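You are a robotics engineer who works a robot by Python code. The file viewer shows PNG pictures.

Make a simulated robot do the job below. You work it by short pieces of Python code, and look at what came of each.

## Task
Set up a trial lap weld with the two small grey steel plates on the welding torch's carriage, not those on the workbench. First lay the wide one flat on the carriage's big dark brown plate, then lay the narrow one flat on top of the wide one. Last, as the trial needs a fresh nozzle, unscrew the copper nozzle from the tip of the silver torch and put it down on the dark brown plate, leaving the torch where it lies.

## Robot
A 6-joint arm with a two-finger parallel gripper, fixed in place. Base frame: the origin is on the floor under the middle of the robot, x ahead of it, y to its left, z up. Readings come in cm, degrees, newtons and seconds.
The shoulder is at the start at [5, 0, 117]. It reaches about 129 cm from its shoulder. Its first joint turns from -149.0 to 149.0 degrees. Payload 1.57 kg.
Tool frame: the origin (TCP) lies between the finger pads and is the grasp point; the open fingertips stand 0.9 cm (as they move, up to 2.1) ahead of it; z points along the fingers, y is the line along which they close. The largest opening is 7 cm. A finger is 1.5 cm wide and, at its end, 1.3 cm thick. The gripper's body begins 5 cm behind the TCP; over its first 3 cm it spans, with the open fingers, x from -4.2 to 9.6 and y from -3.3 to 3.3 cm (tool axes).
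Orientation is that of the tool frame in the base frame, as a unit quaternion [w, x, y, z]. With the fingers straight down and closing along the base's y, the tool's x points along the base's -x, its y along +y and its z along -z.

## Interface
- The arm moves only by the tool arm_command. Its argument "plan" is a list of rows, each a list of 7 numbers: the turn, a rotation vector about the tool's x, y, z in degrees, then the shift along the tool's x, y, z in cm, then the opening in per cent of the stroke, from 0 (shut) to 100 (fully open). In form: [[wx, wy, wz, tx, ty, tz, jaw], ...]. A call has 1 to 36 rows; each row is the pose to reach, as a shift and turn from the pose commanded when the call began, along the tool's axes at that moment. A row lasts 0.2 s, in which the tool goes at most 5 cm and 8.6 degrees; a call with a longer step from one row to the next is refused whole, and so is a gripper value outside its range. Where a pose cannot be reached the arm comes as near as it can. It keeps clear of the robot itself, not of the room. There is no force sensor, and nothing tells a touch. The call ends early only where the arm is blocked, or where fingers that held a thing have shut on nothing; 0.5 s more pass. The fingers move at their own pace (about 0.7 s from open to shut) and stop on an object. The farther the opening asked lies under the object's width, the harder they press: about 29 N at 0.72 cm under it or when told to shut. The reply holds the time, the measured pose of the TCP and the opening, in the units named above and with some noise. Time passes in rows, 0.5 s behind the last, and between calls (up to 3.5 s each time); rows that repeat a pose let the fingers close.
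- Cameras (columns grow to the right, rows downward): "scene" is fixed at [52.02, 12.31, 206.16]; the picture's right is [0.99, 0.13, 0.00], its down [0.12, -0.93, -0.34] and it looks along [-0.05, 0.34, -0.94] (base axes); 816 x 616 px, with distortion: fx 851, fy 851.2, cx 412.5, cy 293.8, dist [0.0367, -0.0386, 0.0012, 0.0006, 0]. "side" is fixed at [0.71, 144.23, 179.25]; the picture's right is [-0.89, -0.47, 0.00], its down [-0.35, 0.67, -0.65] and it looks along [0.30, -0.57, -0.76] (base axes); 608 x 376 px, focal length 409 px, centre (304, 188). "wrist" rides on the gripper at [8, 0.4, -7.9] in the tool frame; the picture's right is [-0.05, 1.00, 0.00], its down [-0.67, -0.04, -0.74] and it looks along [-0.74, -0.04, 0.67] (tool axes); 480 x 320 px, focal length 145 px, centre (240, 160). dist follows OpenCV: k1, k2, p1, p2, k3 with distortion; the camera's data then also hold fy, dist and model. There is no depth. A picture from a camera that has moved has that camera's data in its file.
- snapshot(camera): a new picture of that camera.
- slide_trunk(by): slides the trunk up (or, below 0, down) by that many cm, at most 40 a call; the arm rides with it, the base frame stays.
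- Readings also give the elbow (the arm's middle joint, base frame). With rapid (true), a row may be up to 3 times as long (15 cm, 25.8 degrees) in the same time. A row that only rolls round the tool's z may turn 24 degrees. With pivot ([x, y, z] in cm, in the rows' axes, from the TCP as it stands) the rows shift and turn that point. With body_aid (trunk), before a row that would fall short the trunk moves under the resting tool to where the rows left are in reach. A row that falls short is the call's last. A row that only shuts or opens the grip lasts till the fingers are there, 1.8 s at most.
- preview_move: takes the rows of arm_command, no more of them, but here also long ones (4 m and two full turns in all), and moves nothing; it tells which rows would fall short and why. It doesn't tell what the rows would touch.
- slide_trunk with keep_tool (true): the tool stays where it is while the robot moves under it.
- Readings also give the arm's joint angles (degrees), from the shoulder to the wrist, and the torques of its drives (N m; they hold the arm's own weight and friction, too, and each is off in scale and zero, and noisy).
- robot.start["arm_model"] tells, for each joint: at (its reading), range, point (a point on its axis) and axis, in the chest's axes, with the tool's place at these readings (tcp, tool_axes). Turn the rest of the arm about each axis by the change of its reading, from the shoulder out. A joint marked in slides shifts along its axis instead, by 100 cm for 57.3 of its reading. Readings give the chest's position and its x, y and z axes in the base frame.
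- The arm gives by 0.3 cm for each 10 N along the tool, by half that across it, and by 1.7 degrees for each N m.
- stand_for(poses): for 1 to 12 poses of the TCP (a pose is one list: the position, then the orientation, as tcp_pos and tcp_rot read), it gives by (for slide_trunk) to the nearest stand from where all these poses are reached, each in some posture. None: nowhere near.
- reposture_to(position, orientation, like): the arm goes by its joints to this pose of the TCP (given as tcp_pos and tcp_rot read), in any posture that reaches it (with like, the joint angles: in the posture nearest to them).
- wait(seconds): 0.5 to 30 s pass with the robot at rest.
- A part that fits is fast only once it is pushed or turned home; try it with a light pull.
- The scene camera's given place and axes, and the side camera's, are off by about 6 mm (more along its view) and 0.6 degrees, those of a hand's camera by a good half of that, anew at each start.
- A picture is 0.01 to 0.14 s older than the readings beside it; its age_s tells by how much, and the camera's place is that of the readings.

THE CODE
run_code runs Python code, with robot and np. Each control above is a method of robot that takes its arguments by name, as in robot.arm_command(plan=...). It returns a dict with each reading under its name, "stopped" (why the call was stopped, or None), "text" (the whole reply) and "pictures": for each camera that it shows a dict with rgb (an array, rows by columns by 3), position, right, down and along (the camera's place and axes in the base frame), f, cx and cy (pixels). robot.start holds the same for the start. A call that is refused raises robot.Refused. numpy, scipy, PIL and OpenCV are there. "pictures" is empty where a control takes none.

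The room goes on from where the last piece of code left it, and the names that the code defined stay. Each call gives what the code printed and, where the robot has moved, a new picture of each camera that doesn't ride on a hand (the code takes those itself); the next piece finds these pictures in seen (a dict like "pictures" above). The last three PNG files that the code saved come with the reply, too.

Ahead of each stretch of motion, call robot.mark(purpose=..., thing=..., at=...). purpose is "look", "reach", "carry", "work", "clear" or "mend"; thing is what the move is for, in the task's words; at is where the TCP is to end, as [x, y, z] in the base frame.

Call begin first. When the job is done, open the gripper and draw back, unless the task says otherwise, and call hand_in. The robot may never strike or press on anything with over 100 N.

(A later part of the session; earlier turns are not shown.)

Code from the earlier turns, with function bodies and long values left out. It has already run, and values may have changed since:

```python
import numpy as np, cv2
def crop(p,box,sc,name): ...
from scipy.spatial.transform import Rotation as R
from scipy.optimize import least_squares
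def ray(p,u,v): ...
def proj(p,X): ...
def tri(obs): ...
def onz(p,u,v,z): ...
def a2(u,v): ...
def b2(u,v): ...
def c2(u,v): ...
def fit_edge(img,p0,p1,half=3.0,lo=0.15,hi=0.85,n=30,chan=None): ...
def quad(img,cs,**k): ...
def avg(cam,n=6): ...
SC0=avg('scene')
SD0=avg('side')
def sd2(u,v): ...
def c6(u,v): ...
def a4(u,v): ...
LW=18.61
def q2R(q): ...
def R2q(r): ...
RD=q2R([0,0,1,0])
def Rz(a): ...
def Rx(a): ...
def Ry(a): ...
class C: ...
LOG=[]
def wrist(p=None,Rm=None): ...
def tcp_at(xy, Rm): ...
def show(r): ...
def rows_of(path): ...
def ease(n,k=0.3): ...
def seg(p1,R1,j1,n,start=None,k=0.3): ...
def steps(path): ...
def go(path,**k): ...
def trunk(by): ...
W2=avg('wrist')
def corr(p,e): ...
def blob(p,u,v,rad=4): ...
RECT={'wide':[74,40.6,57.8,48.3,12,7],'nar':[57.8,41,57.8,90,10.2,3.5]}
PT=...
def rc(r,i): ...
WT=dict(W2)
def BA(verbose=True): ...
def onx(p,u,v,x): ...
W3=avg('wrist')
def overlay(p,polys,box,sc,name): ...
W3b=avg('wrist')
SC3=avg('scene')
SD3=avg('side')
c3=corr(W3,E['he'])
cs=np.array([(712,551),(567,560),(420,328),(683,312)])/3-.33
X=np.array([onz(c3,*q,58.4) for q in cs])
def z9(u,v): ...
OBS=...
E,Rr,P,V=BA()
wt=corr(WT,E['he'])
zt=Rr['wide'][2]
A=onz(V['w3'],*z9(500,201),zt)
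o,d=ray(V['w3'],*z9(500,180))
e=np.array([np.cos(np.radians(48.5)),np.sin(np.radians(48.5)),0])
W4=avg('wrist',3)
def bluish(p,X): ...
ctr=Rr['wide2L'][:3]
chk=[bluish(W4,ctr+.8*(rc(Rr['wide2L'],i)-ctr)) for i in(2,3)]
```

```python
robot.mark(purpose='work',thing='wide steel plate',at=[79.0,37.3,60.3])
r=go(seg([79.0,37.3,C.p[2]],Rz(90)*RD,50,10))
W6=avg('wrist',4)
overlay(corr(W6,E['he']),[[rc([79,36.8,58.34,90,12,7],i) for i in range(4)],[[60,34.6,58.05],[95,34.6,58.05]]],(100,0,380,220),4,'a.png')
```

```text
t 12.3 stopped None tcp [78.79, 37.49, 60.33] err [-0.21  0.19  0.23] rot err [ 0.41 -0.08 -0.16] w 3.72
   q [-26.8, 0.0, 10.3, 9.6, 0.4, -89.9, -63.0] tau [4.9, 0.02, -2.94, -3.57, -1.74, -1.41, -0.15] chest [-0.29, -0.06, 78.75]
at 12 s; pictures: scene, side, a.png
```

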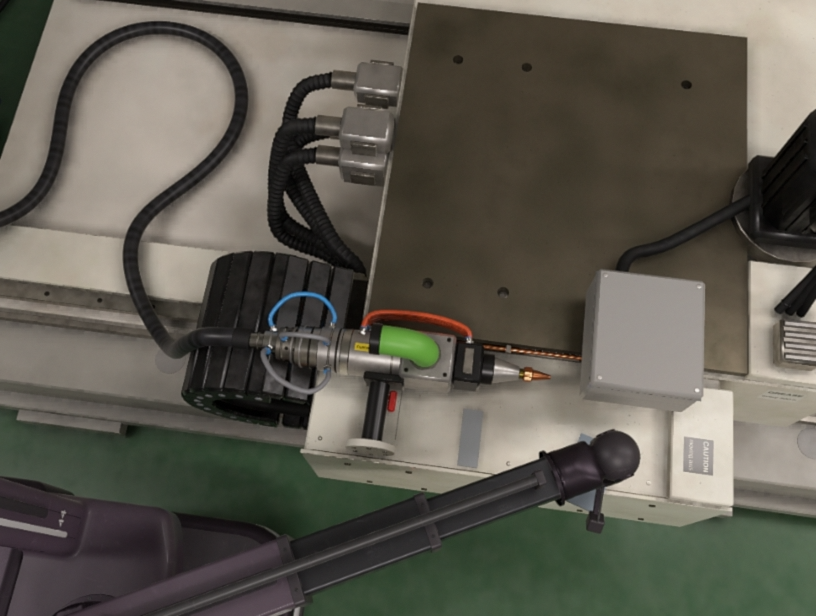

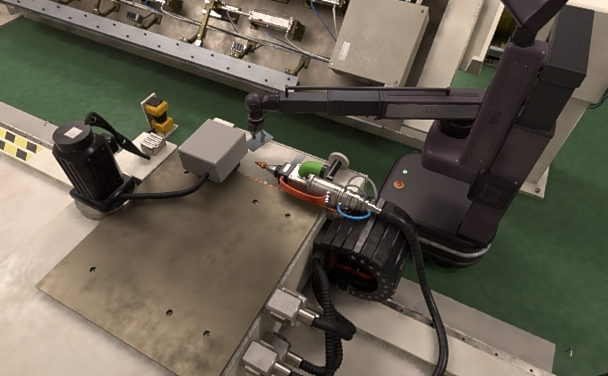

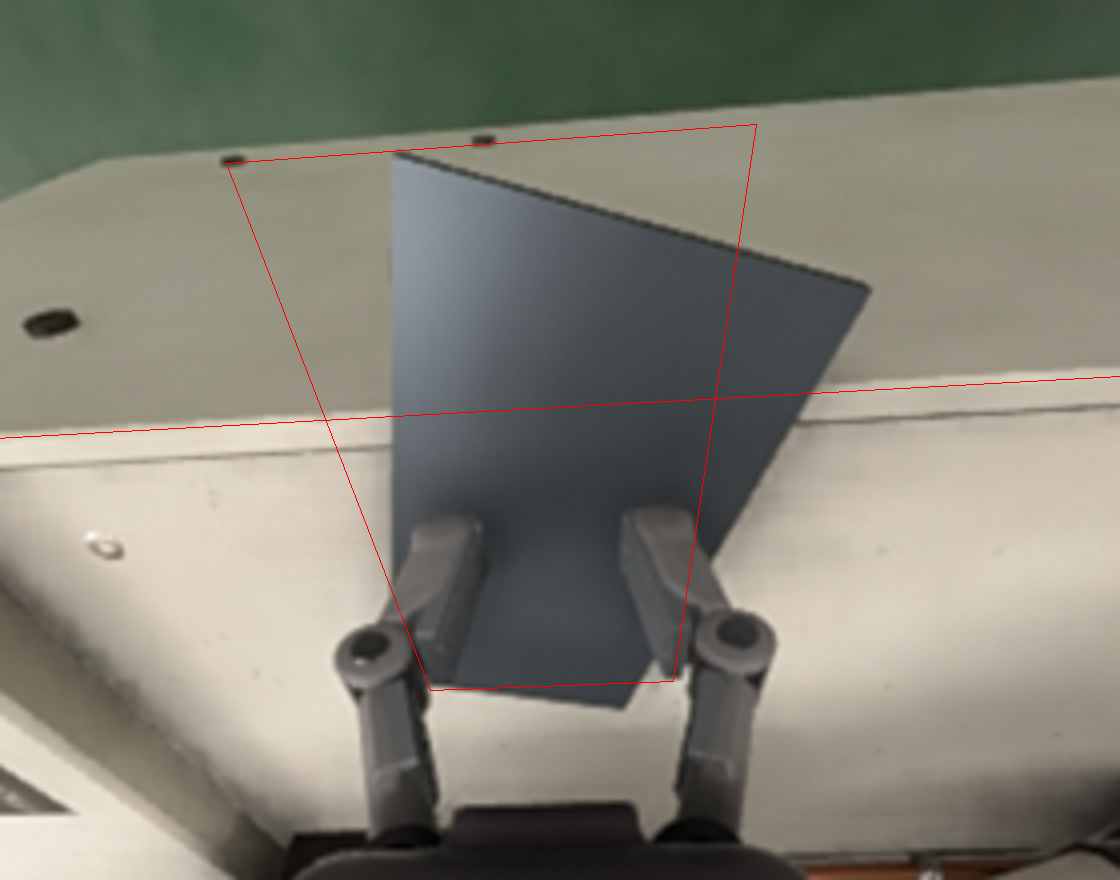

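```python
c6_=corr(W6,E['he'])
def f6(u,v):return (100+(u+.5)/4-.5,(v+.5)/4-.5)
X=np.array([onz(c6_,*f6(*q),58.3) for q in[(625,711),(393,156),(871,291)]]);print(X,np.linalg.norm(X[1]-X[2]),np.linalg.norm(X[0]-X[2]))
print('ctr',(X[0]+X[1])/2,'head',np.degrees(np.arctan2(*(X[0]-X[2])[[1,0]])),np.degrees(np.arctan2(*(X[2]-X[1])[[1,0]]))-90,'near mid',(X[1]+X[2])/2)
print('edge',[onz(c6_,*f6(*q),58.0) for q in[(0,433),(385,412),(830,385),(1119,368)]])
print('seam',[onz(c6_,*f6(*q),58.0) for q in[(0,469),(385,447),(810,423),(1119,405)]])
crop(W6,(190,25,330,115),9,'a.png')
```

```text
[[76.83 44.26 58.3 ]
 [80.27 30.85 58.3 ]
 [73.34 32.87 58.3 ]] 7.223153133397539 11.908056573021376
ctr [78.55 37.55 58.3 ] head 72.93056490882772 73.75256197357677 near mid [76.8  31.86 58.3 ]
edge [array([88.94, 34.52, 58.  ]), array([81.51, 34.53, 58.  ]), array([73.4 , 34.49, 58.  ]), array([68.42, 34.47, 58.  ])]
seam [array([89.56, 35.26, 58.  ]), array([81.71, 35.23, 58.  ]), array([73.57, 35.21, 58.  ]), array([67.96, 35.18, 58.  ])]
at 12 s; pictures: a.png
```

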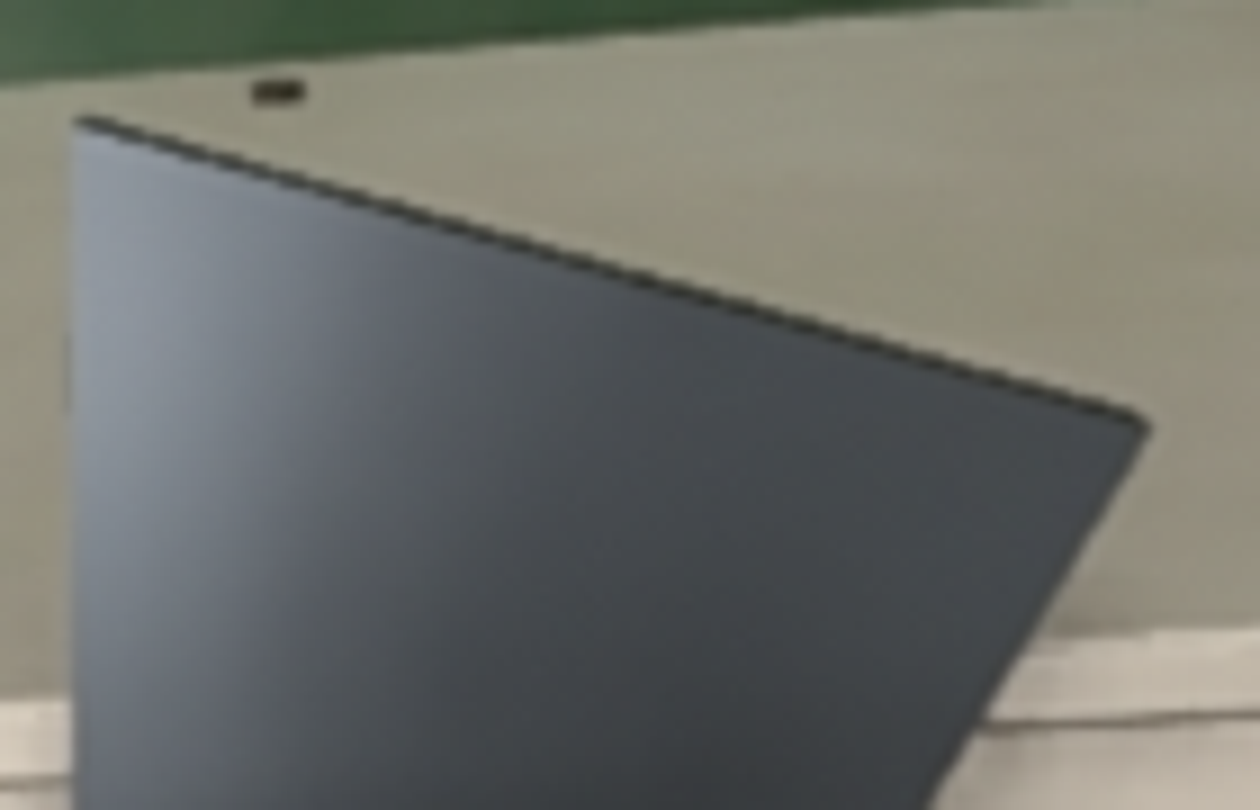

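```python
robot.mark(purpose='work',thing='wide steel plate',at=[78.9,36.25,60.3])
r=go(seg([78.9,36.2,C.p[2]],Rz(92)*RD,50,3))
W7=avg('wrist',3);c7=corr(W7,E['he'])
def fitrect(p,r0,edges,half=5):
    # edges: list of (i, lo, hi); fit x,y,heading of a rectangle of known size and height
    r0=np.array(r0,float);D=[]
    for i,lo,hi in edges:
        A,B=rc(r0,i),rc(r0,(i+1)%4)
        _,_,o=fit_edge(p['rgb'],proj(p,A+(B-A)*lo),proj(p,A+(B-A)*hi),half=half,lo=0,hi=1,n=14,chan=[1.5,0,-1])
        D+=[(i,onz(p,*q,r0[2])) for q in o]
    def res(x):
        rr=np.r_[x[:2],r0[2],x[2],r0[4:]];return [np.cross((rc(rr,(i+1)%4)-rc(rr,i))/np.linalg.norm(rc(rr,(i+1)%4)-rc(rr,i)),X-rc(rr,i))[2] for i,X in D]
    S=least_squares(res,r0[[0,1,3]],loss='soft_l1',f_scale=.05);print('fit rms',np.sqrt(np.mean(S.fun**2)))
    return np.r_[S.x[:2],r0[2],S.x[2],r0[4:]]
rw=fitrect(c7,[78.45,36.55,58.3,74,11.95,7.05],[(2,.1,.9),(1,.65,.95),(3,.05,.35),(0,.2,.6)],half=7);print(rw)
overlay(c7,[[rc(rw,i) for i in range(4)],[[60,34.5,58.0],[95,34.5,58.0]]],(100,0,380,220),4,'a.png')
if rw[1]>36.1:
    robot.mark(purpose='reach',thing='wide steel plate',at=[77.2,32.0,58.2])
    r=trunk(1.5)
    W8=avg('wrist',4);c8=corr(W8,E['he'])
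    rw=fitrect(c8,rw,[(2,.1,.9),(1,.65,.95),(3,.05,.35),(0,.2,.6)],half=7);print(rw)
    overlay(c8,[[rc(rw,i) for i in range(4)],[[60,34.5,58.0],[95,34.5,58.0]]],(100,0,380,220),4,'b.png')
```

```text
t 13.1 stopped None tcp [78.58, 36.44, 60.28] err [-0.32  0.24  0.18] rot err [ 0.09 -0.4  -0.22] w 3.77
   q [-26.3, 0.0, 10.1, 9.4, 0.0, -89.7, -65.5] tau [6.56, 0.05, -2.56, -3.3, -2.29, -1.4, -0.14] chest [-0.3, -0.05, 78.75]
fit rms 0.10037403527884306
[78.45 36.53 58.3  74.56 11.95  7.05]
t 14.2 stopped the held thing left the tool; the commanded pose is now the measured one tcp [78.72, 36.13, 61.6] err [-0.18 -0.07 -0.  ] rot err [-0.24 -0.09 -0.22] w 3.35
   q [-26.1, 0.0, 10.1, 9.4, -0.2, -90.0, -65.7] tau [-0.21, 0.02, 0.09, 0.12, -0.04, 0.0, 0.01] chest [-0.09, 0.07, 80.18]
t: 14.2
tcp_pos: [78.72, 36.13, 61.6]
tcp_rot: [0.001, 0.718, -0.696, 0.002]
gripper_width: 3.35
joint angles: [-26.1, 0.0, 10.1, 9.4, -0.2, -90.0, -65.7]
joint torques: [-0.21, 0.02, 0.09, 0.12, -0.04, 0.0, 0.01]
elbow: [69.7, 31.77, 80.08]
trunk travel left (down, up): [-29.7, 67.3]
chest position: [-0.09, 0.07, 80.18]
chest axes: [[1.0, -0.0001, 0.0], [0.0001, 1.0, 0.0], [0.0, 0.0, 1.0]]
stopped: the held thing left the tool; the commanded pose is now the measured one
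Traceback (most recent call last):
  File "code14", line 20, in <module>
    r=trunk(1.5)
  File "code5", line 36, in trunk
    if r['stopped']: print(r['text']);raise RuntimeError(r['stopped'])
                                      ^^^^^^^^^^^^^^^^^^^^^^^^^^^^^^^^
RuntimeError: the held thing left the tool; the commanded pose is now the measured one
at 14 s; pictures: scene, side, a.png
```

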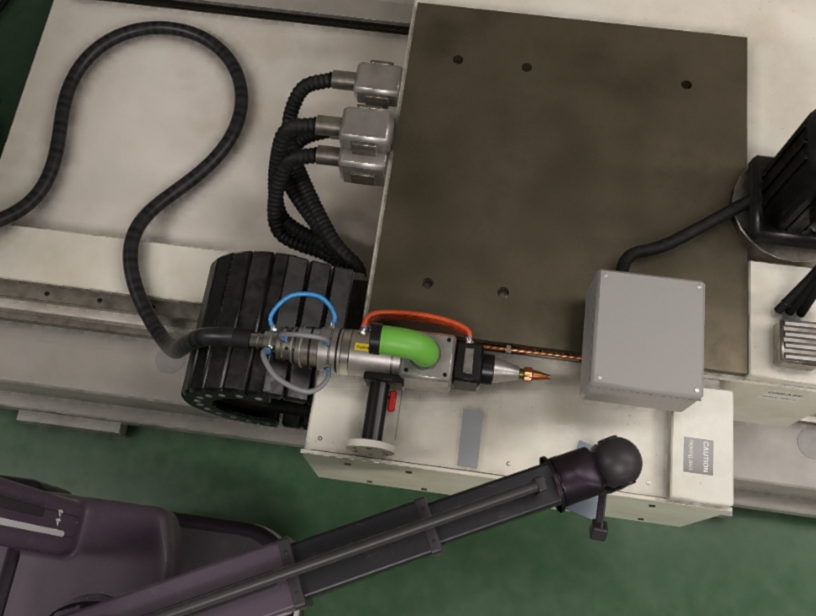

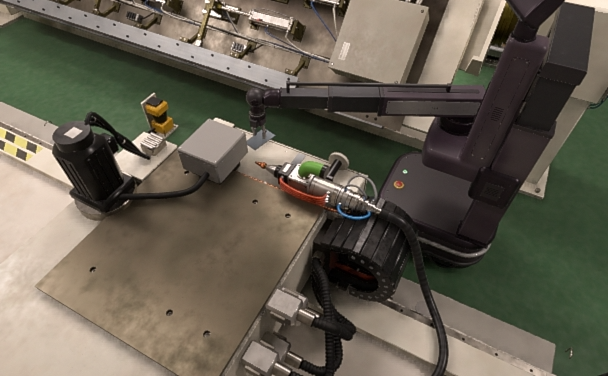

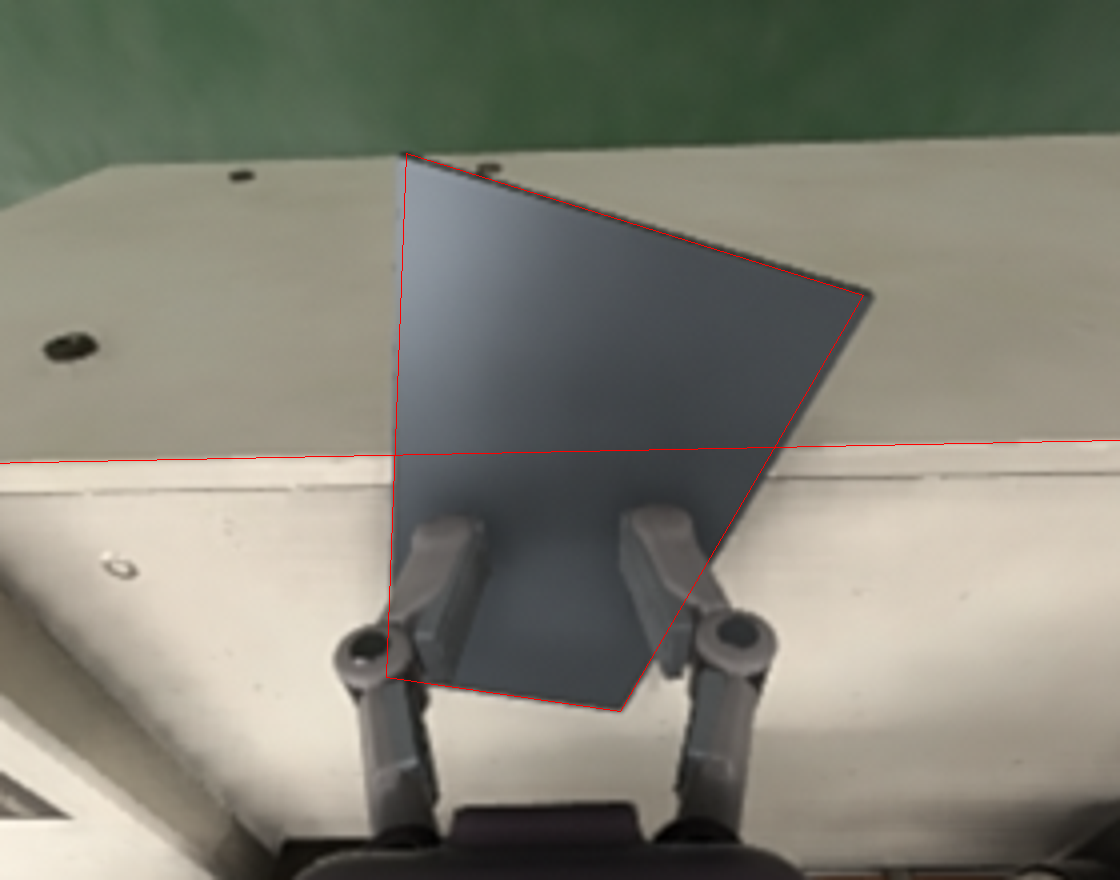

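```python
W8=avg('wrist',4);c8=corr(W8,E['he'])
rw=fitrect(c8,rw,[(2,.1,.9),(1,.65,.95),(3,.05,.35),(0,.2,.6)],half=7);print(rw)
overlay(c8,[[rc(rw,i) for i in range(4)],[[60,34.5,58.0],[95,34.5,58.0]]],(100,0,380,220),4,'b.png')
def sync(r):
    C.p=np.array(r['tcp_pos'],float);C.R=q2R(r['tcp_rot'])
sync(LOG[-1])
def Rlevel(h,th=0):
    h=np.radians(h);th=np.radians(th);z=np.array([np.cos(h)*np.cos(th),np.sin(h)*np.cos(th),-np.sin(th)]);x=np.array([-np.sin(h),np.cos(h),0])
    return R.from_matrix(np.c_[x,np.cross(z,x),z])
assert abs(rw[1]-36.5)<.4 and abs(rw[0]-78.5)<.5
h=rw[3];e=np.array([np.cos(np.radians(h)),np.sin(np.radians(h)),0])
G=rw[:3]-e*((rw[1]-33.95)/e[1]+2.1);RG=Rlevel(h);print('grasp',G)
path=seg(tcp_at(G-5.5*e,RG),RG,50,17,k=.2);print(steps(path),min((p+Rm.apply([0,sy*3.1,2.1]))[2] for p,Rm,_ in path for sy in(-1,1)))
robot.mark(purpose='reach',thing='wide steel plate',at=[float(G[0]),float(G[1]),58.2])
r=go(path)
W9=avg('wrist',4)
r=trunk(58.18-(r['tcp_pos'][2]+r['chest position'][2])/2)
W10=avg('wrist',4);c10=corr(W10,E['he'])
overlay(c10,[[rc(rw,i) for i in range(4)],[[70,34.5,58.0],[95,34.5,58.0]]],(0,0,480,320),3,'a.png')
```

```text
fit rms 0.06595146959107714
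[78.52 36.31 58.3  75.09 11.95  7.05]
grasp [77.35 31.92 58.3 ]
(np.float64(2.7975205506330654), np.float64(9.544169849248053)) 59.41137011083186
Traceback (most recent call last):
  File "code15", line 16, in <module>
    r=go(path)
  File "code5", line 31, in go
    r=robot.arm_command(plan=rows,**k);C.p,C.R,C.j=path[-1][0].copy(),path[-1][1],path[-1][2];show(r)
Refused: row 4 steps farther than a row can; nothing moved
at 14 s; pictures: scene, side, b.png
```

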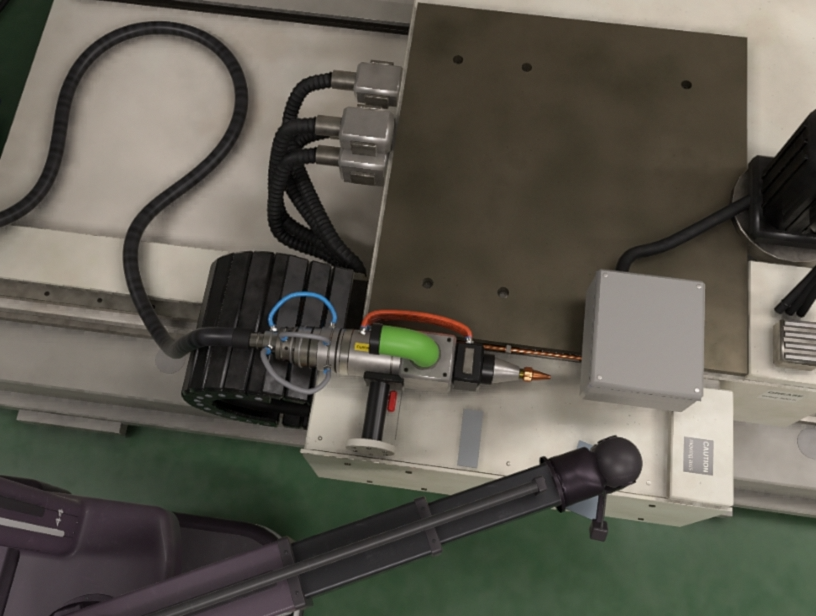

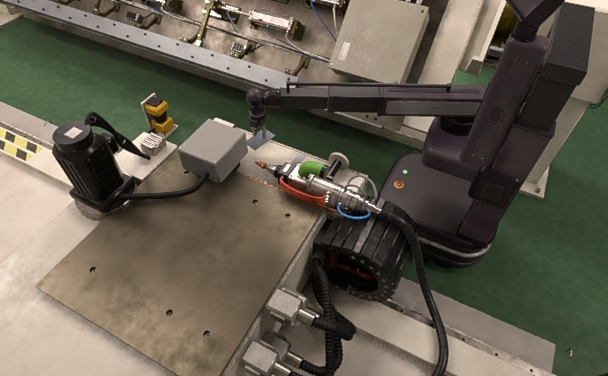

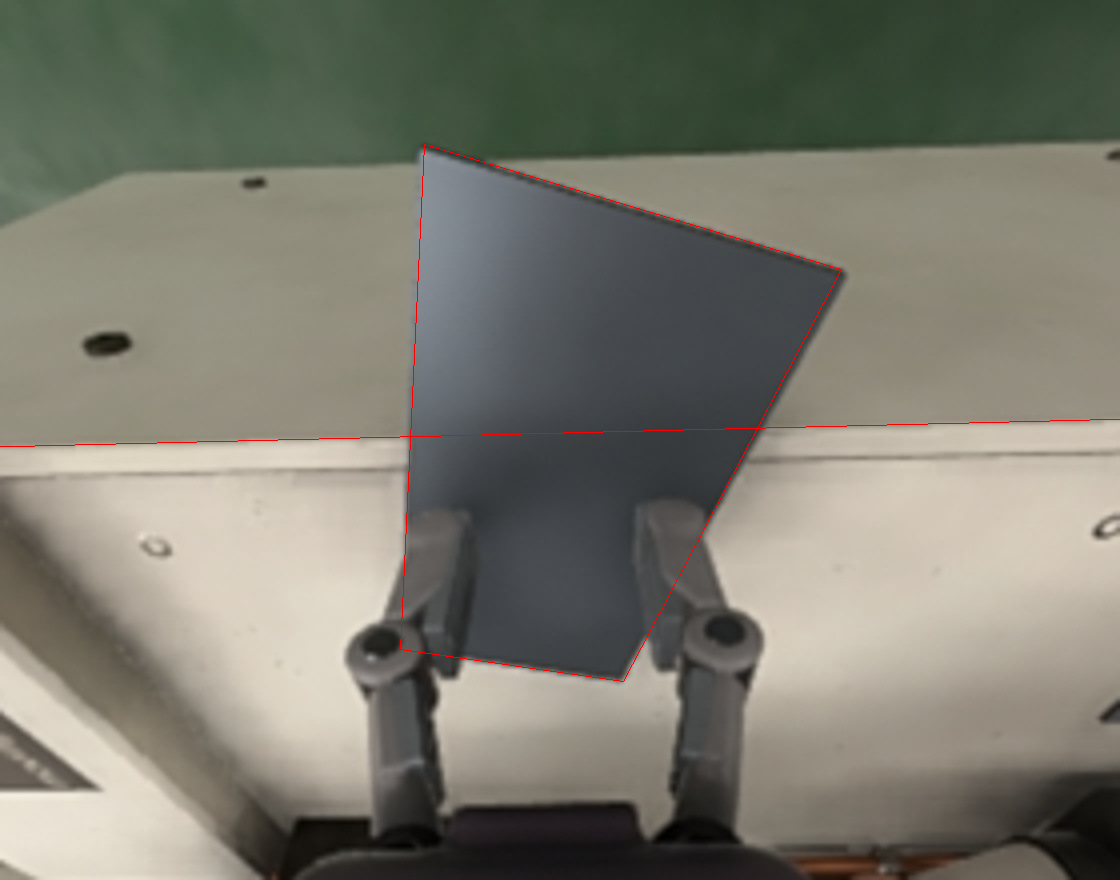

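```python
def auto(p1,R1,j1,k=.2,vmax=4.6,wmax=8.3,nmin=2,start=None):
    for n in range(nmin,37):
        pa=seg(p1,R1,j1,n,k=k,start=start);P_=[start or (C.p,C.R,C.j)]+pa
        if max(np.linalg.norm(a[0]-b[0]) for a,b in zip(P_,P_[1:]))<=vmax and max(np.degrees((a[1].inv()*b[1]).magnitude()) for a,b in zip(P_,P_[1:]))<=wmax:return pa
path=auto(tcp_at(G-5.5*e,RG),RG,50);print(len(path),steps(path))
robot.mark(purpose='reach',thing='wide steel plate',at=[float(G[0]),float(G[1]),58.2])
r=go(path)
W9=avg('wrist',4)
r=trunk(58.18-(r['tcp_pos'][2]+r['chest position'][2])/2)
W10=avg('wrist',4);c10=corr(W10,E['he'])
overlay(c10,[[rc(rw,i) for i in range(4)],[[70,34.5,58.0],[95,34.5,58.0]]],(0,0,480,320),3,'a.png')
```

```text
20 (np.float64(2.327445228345156), np.float64(8.140615459652745))
t 18.6 stopped None tcp [75.95, 26.43, 80.18] err [ 0.01 -0.18 -0.03] rot err [ 0.12 -0.34  0.11] w 3.35
   q [-7.3, 0.0, 5.7, 5.0, 90.2, -67.9, -0.3] tau [0.31, 0.05, -0.11, -0.13, 1.88, -0.12, -0.03] chest [-0.09, 0.07, 80.16]
t 21.4 stopped None tcp [75.8, 26.46, 58.15] err [-0.14 -0.15 -0.07] rot err [-0.07  0.09  0.05] w 3.35
   q [-7.3, 0.0, 5.7, 5.0, 90.0, -68.0, 0.1] tau [0.02, 0.03, 0.19, 0.26, 1.78, 0.0, 0.03] chest [0.05, 0.01, 58.1]
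at 21 s; pictures: scene, side, a.png
```

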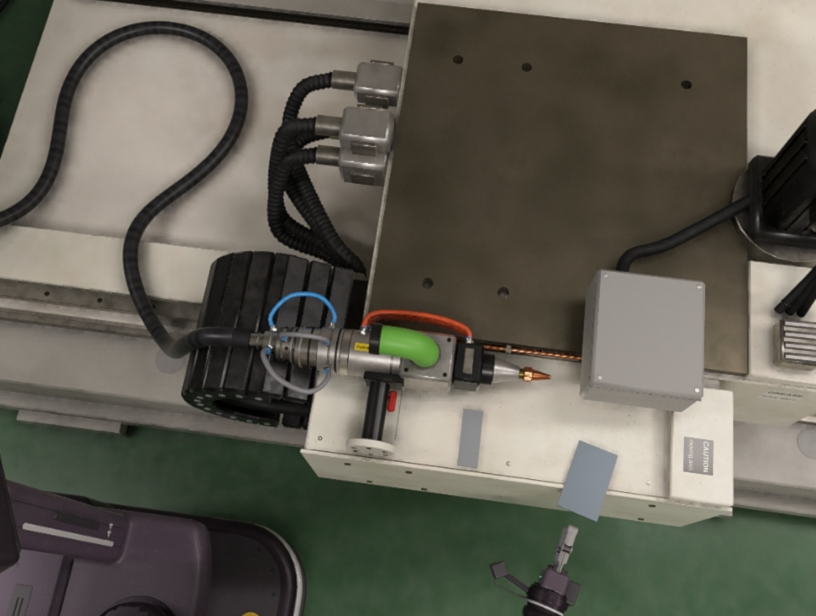

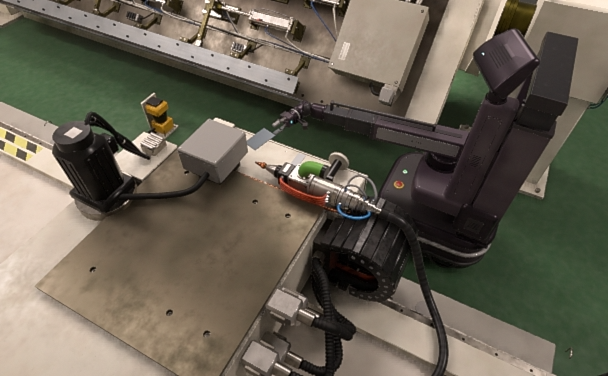

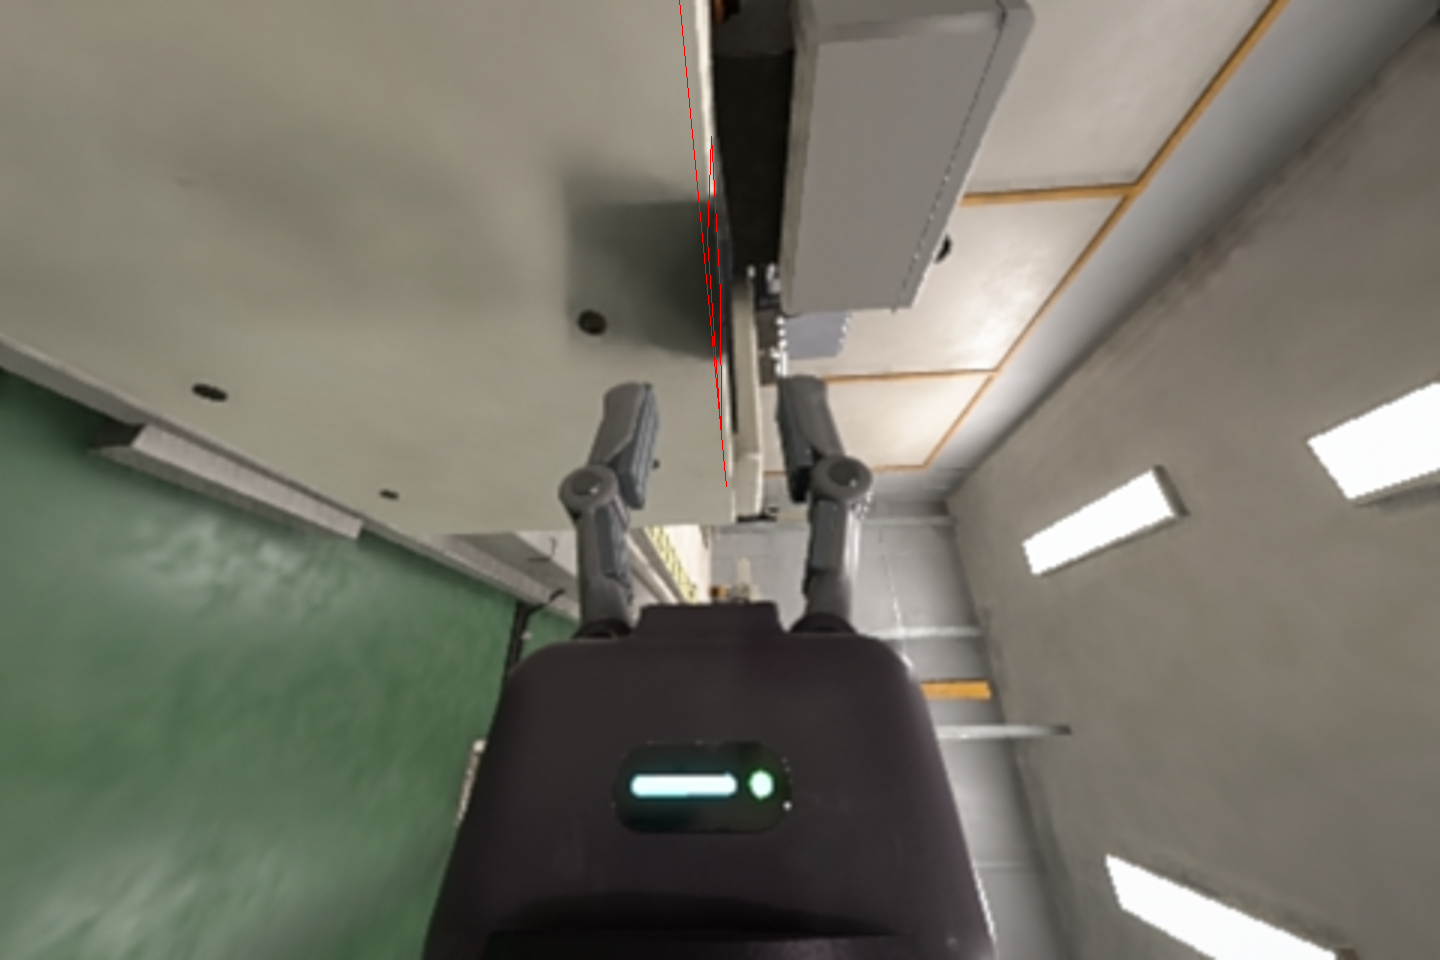

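```python
Wb=dict(W10);Wb['rgb']=(255*(W10['rgb']/255.)**.55).astype(np.uint8)
crop(Wb,(205,35,275,145),10,'a.png')
SC10=avg('scene');cs_=corr(SC10,E['sc']);Rm=q2R(r['tcp_rot']);tp=np.array(r['tcp_pos'])
overlay(cs_,[[rc(rw,i) for i in range(4)],[[70,34.5,58.0],[90,34.5,58.0]],[tp+Rm.apply(v) for v in([.75,2.5,2.05],[-.75,2.5,2.05],[-.75,2.5,-1.3],[.75,2.5,-1.3])]],(520,430,640,580),7,'b.png')
overlay(corr(W9,E['he']),[[rc(rw,i) for i in range(4)],[[70,34.5,58.0],[95,34.5,58.0]]],(0,0,240,200),5,'c.png')
```

```text
at 21 s; pictures: a.png, b.png, c.png
```

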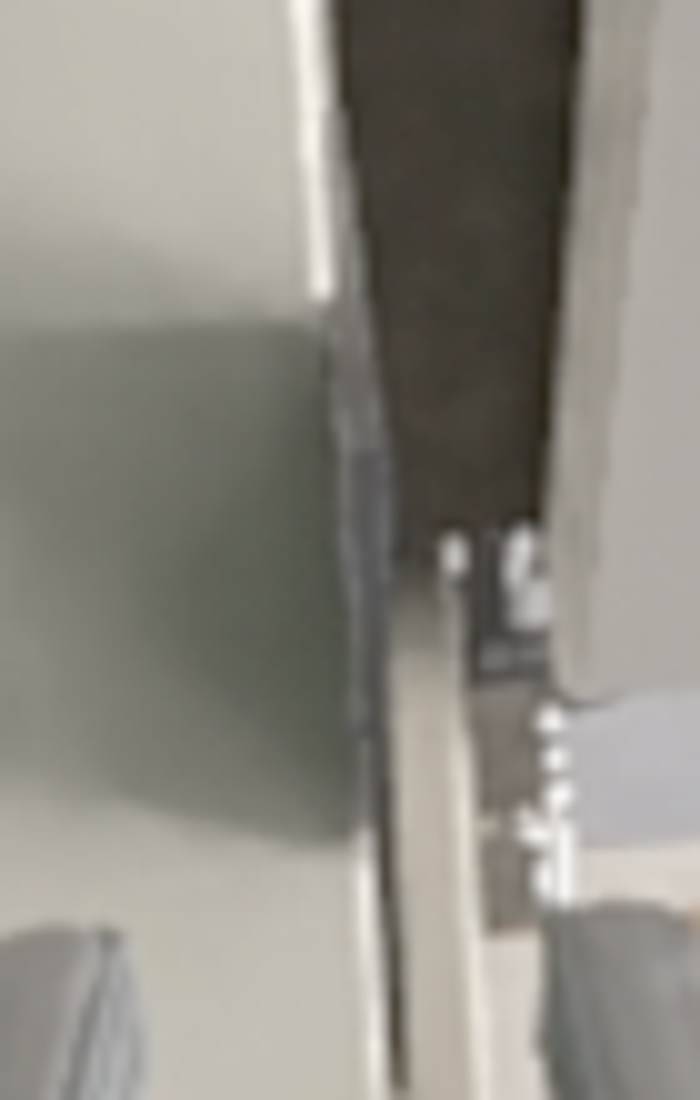

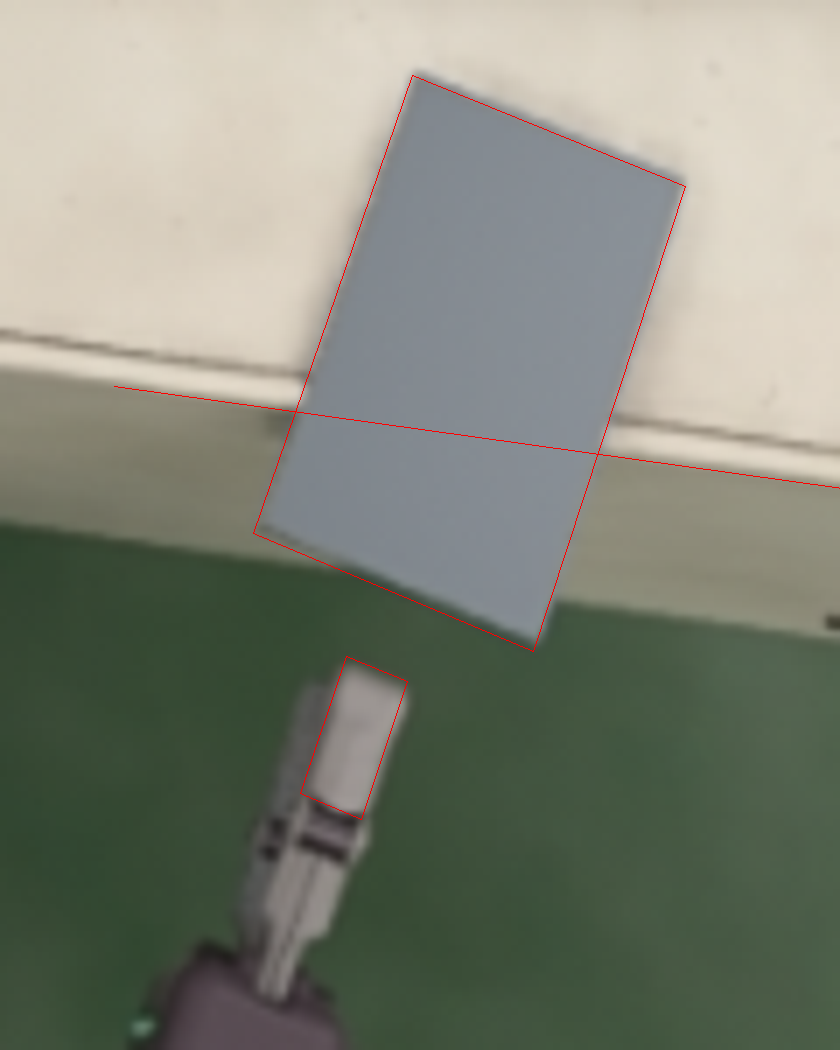

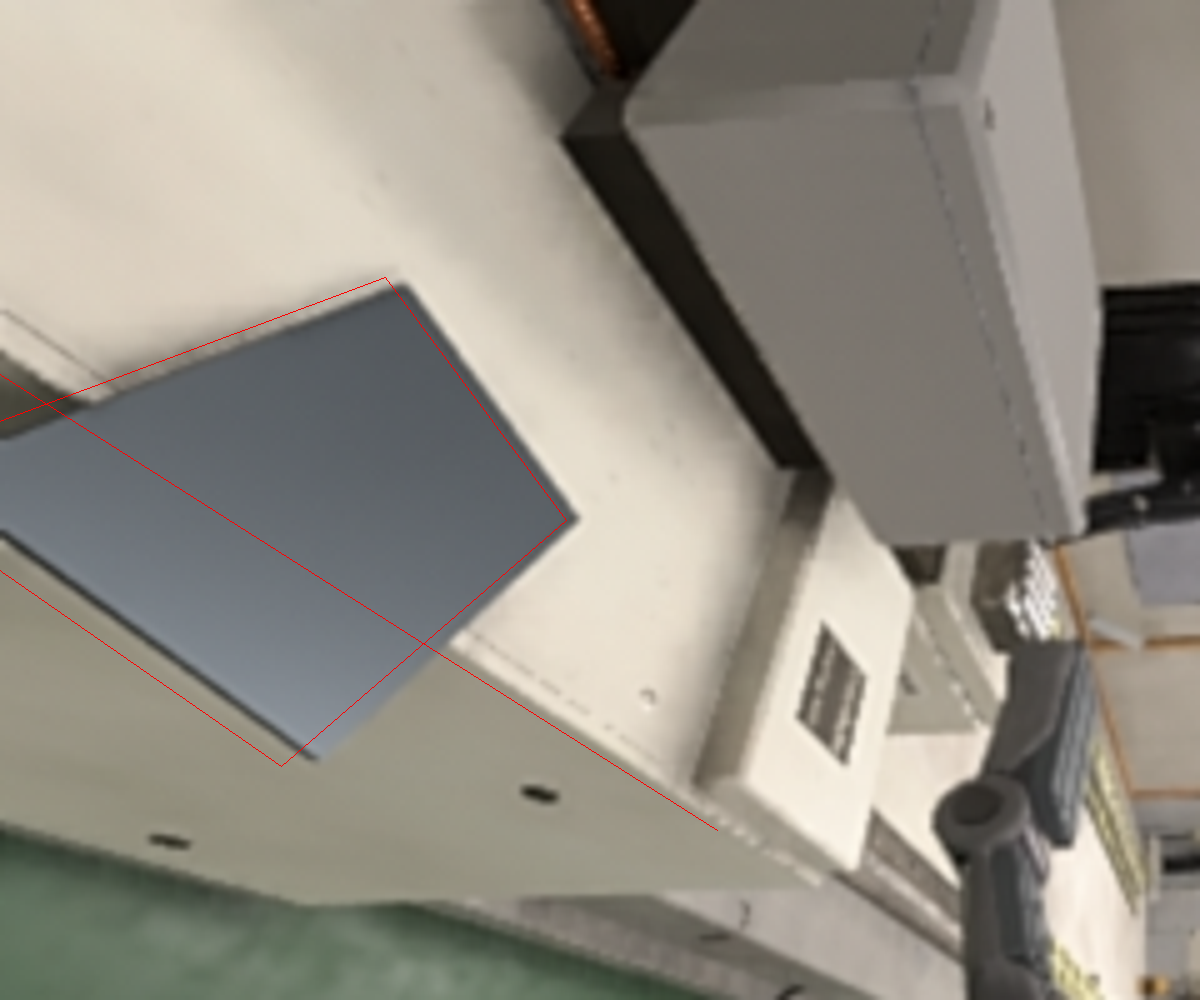

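```python
for q in[(352,470),(390,470),(362,730),(390,730)]:
    o,d=ray(c10,205+q[0]/10-.45,35+q[1]/10-.45);A=rw[:3]-e*5.9;print(o+d*((A-o)@e)/(d@e))
RG2=Rlevel(h,-0.9)
robot.mark(purpose='reach',thing='wide steel plate',at=[float(G[0]),float(G[1]),58.45])
path=seg(tcp_at(G+[.15,.05,0],RG2),RG2,30,6);path+=[(path[-1][0],path[-1][1],0)]
r=go(path)
W11=avg('wrist',4);Wb=dict(W11);Wb['rgb']=(255*(W11['rgb']/255.)**.6).astype(np.uint8);crop(Wb,(140,0,340,220),5,'a.png')
crop(avg('scene',3),(520,430,640,580),6,'b.png')
```

```text
[73.78 31.47 58.63]
[73.8  31.46 58.94]
[75.94 30.89 58.6 ]
[75.95 30.89 58.85]
t 23.5 stopped None tcp [77.31, 31.86, 58.6] err [-0.19 -0.11  0.09] rot err [ 0.07 -0.06  0.11] w 0.33
   q [-11.6, 0.0, 6.4, 5.7, 91.0, -63.7, -0.5] tau [0.14, 0.06, -0.13, 0.04, 2.14, -0.03, 0.07] chest [0.06, 0.02, 58.15]
at 24 s; pictures: scene, side, a.png, b.png
```

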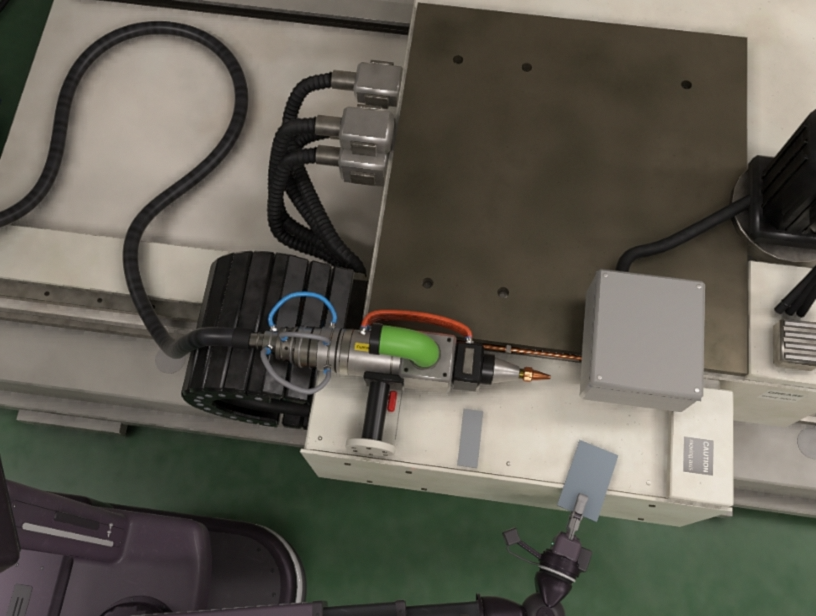

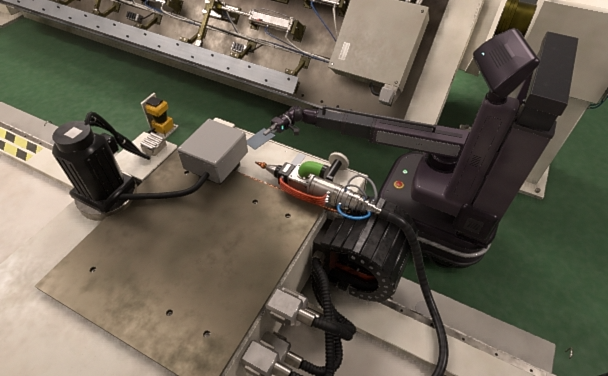

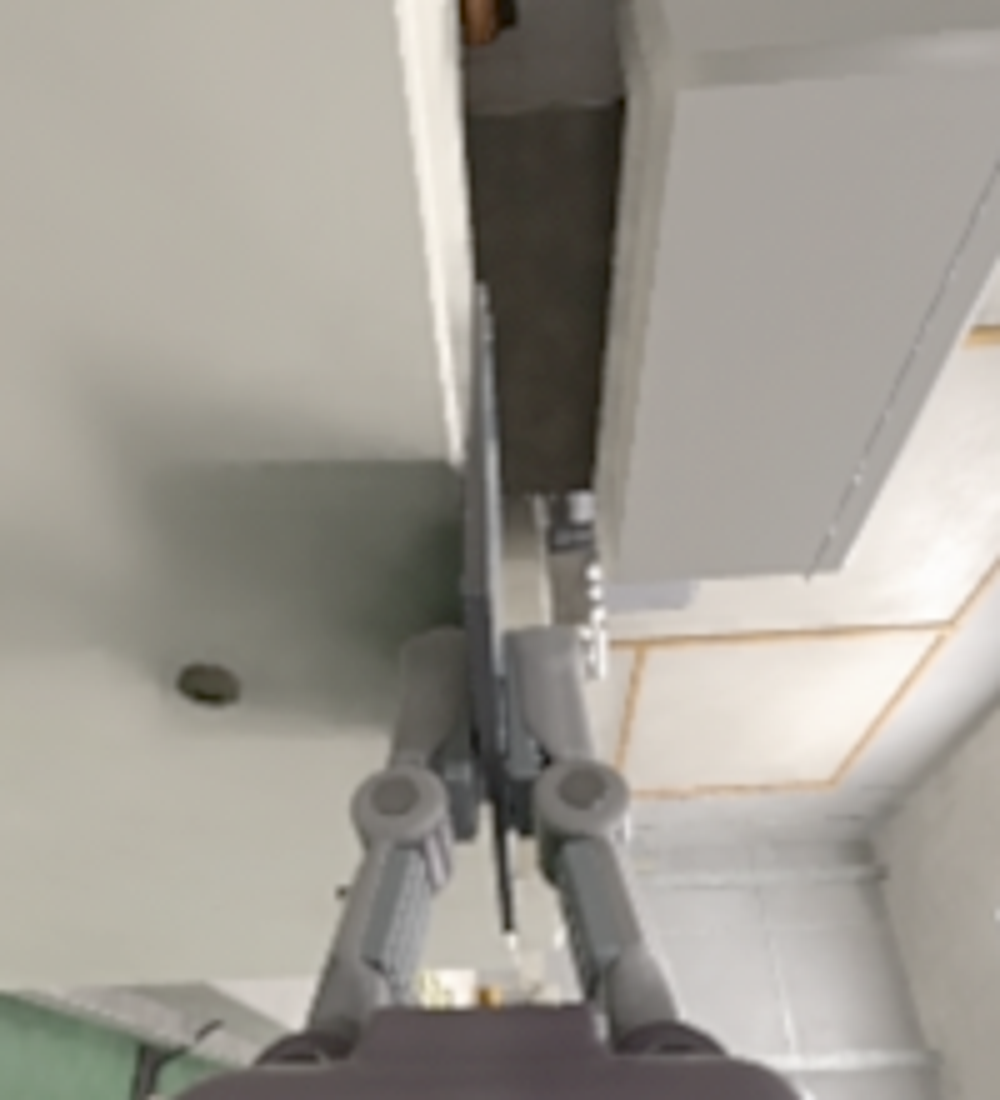

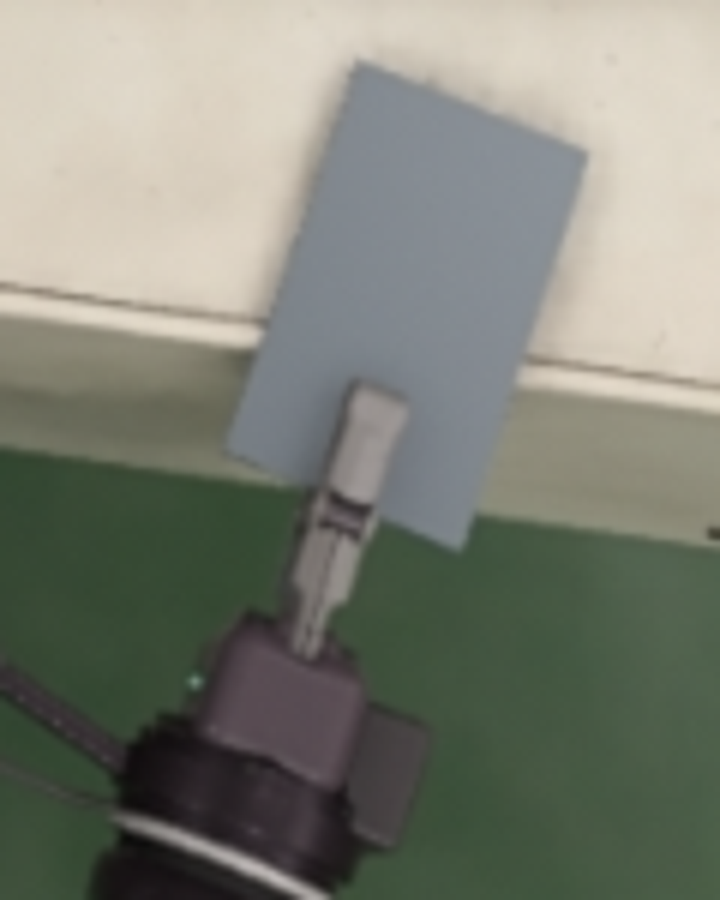

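```python
cSC=corr(SC0,E['sc']);cSD=corr(SD0,E['sd'])
for k,a,b in[('green axis at ring',a4(880,440),b2(728,428)),('green end',a4(842,435),b2(765,440)),('grey loop top',a4(570,418),b2(935,515)),('grey loop side',a4(570,645),b2(965,452))]:
    print(k,*tri([(cSC,*a[1:]),(cSD,*b[1:])]))
# green silhouette seen from the side: height where the top tangent ray passes the tube's axis plane
o,d=ray(cSD,*b2(690,372)[1:]);print('side tangent at y=52.5',o+d*(52.5-o[1])/d[1])
ya=np.radians(30.7);d_=np.array([np.cos(ya),np.sin(ya),0]);n_=np.array([-d_[1],d_[0],0])
for nm,u,vt,vm,vb in[('inner',650,97,157,229),('mid',930,80,145,232),('collar',795,83,155,246),('collar2',1088,70,145,250),('wrist motor',470,115,None,220)]:
    out=[]
    for v in(vt,vm,vb):
        if v is None:continue
        o,d=ray(cSD,200+u/6-.42,80+v/6-.42);X=o+d*(-(o-[5,0,0])@n_)/(d@n_);out.append(X[2]-79.66);sl=d[2]/(d@n_)
    print(nm,'r',(X-[5,0,0])@d_,np.array(out),'slope',sl,'half width',(out[0]-out[1])/2/sl,'half height',(out[1]-out[-1])/2)
crop(SD0,(290,140,400,230),10,'a.png')
```

```text
green axis at ring [41.11 52.46 71.79] [array([ 1.4, -0.4]), array([0.7, 0.1])]
green end [39.15 52.34 71.68] [array([-0.9,  0.1]), array([-0.4, -0.1])]
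grey loop top [27.94 51.99 70.53] [array([ 0.5, -0.2]), array([0.3, 0. ])]
grey loop side [29.16 43.31 66.98] [array([ 1. , -0.3]), array([0.5, 0. ])]
side tangent at y=52.5 [44.   52.5  75.27]
inner r 61.243013950046084 [ 5.24  0.55 -5.37] slope 0.8308544055776741 half width 2.820839211287251 half height 2.959788137897185
mid r 42.55401827775589 [ 5.92  0.85 -6.36] slope 0.8386926847137478 half width 3.0251258191181574 half height 3.6025312177068045
collar r 51.53193926444671 [ 5.99  0.37 -7.2 ] slope 0.8453829768183216 half width 3.324477985905194 half height 3.78436479692742
collar2 r 31.654371383469297 [ 6.34  0.47 -8.34] slope 0.8544084140033333 half width 3.4333736143475333 half height 4.406295924165796
wrist motor r 73.06040062632772 [ 4.26 -4.15] slope 0.8212016662005629 half width 5.119204250083851 half height 0.0
at 24 s; pictures: a.png
```

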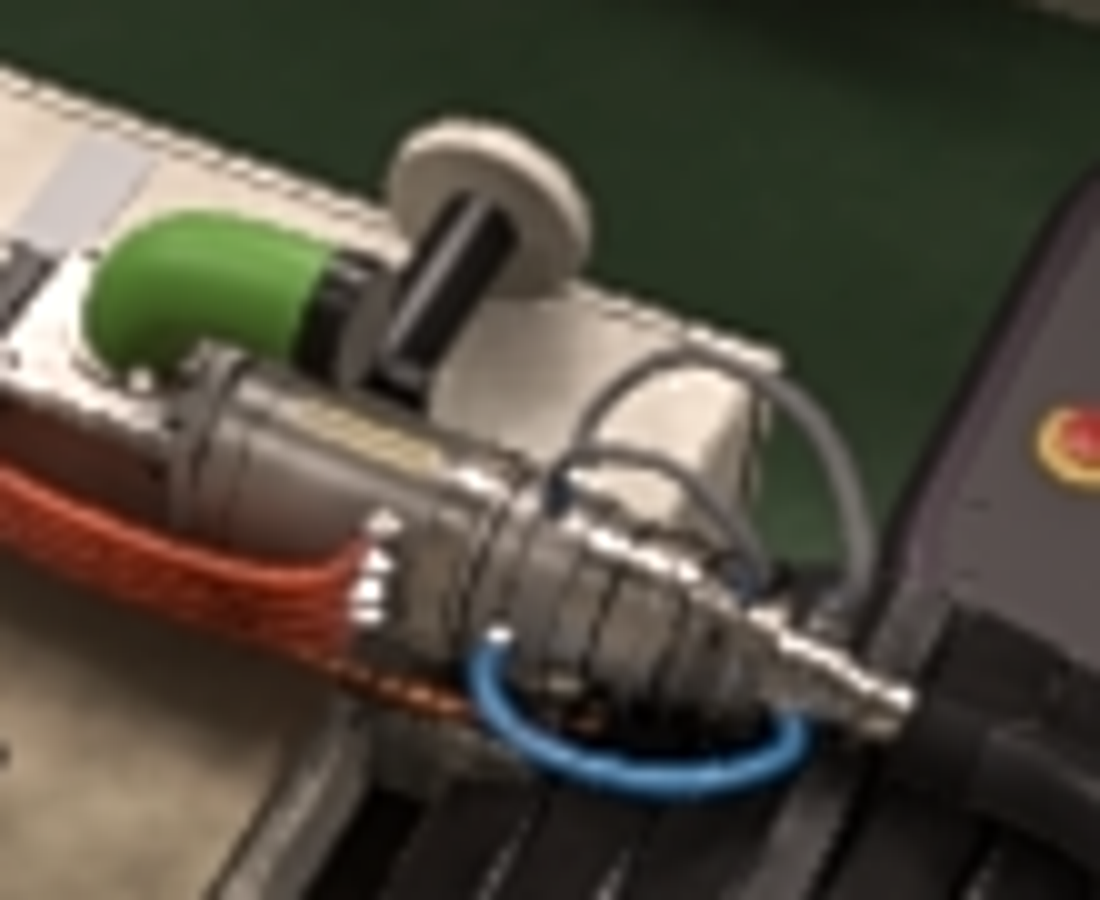

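```python
robot.mark(purpose='carry',thing='wide steel plate',at=[60,81.3,67.9])
r=trunk(80.72-58.15)
W12=avg('wrist',3);Wb=dict(W12);Wb['rgb']=(255*(W12['rgb']/255.)**.6).astype(np.uint8);crop(Wb,(140,0,340,220),4,'a.png')
assert r['gripper_width']>.2
w0=wrist();w1=np.array([60,67.9,w0[2]]);path=[]
for t in ease(18,.25):
    u=np.clip((t-.45)/.55,0,1);u=u*u*(3-2*u)*.5+.5*u*u
    Rm=Rlevel(h+(90-h)*t,-.9+(41.5+.9)*u);path.append((w0+(w1-w0)*t+LW*Rm.apply([0,0,1]),Rm,0))
print(steps(path))
for p,Rm,_ in path[5::2]:print(p,p+Rm.apply([-3.5,0,10.65]))
r=go(path)
W13=avg('wrist',4);c13=corr(W13,E['he']);crop(W13,(0,0,480,320),3,'b.png')
SD13=avg('side',4);crop(SD13,(170,120,350,270),6,'c.png')
```

```text
t 26.6 stopped None tcp [77.47, 31.86, 81.12] err [-0.03 -0.11  0.04] rot err [ 0.23 -0.08  0.11] w 0.33
   q [-11.6, 0.0, 6.4, 5.7, 91.1, -63.7, -0.6] tau [0.0, 0.07, -0.12, -0.14, 2.42, -0.05, -0.01] chest [-0.04, 0.01, 80.81]
(np.float64(4.3980026721887), np.float64(7.623556730692884))
[72.64 47.29 81.08] [78.07 57.1  81.25]
[70.06 55.37 81.08] [75.11 65.38 81.25]
[67.48 63.39 79.84] [72.13 73.58 79.3 ]
[64.85 70.83 76.08] [69.08 80.86 73.39]
[62.22 77.01 71.61] [66.03 86.15 66.36]
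[60.54 80.63 69.12] [64.11 88.9  62.44]
[60.   81.84 68.46] [63.5  89.81 61.4 ]
t 30.5 stopped None tcp [59.95, 81.51, 68.36] err [-0.05 -0.33 -0.1 ] rot err [-0.09  0.06  0.15] w 0.33
   q [-50.9, 0.0, 11.5, 11.0, 35.5, -54.5, 39.1] tau [0.32, 0.03, -0.17, -0.36, 1.27, 1.08, -0.03] chest [-0.05, 0.02, 80.85]
at 31 s; pictures: scene, side, a.png, b.png, c.png
```

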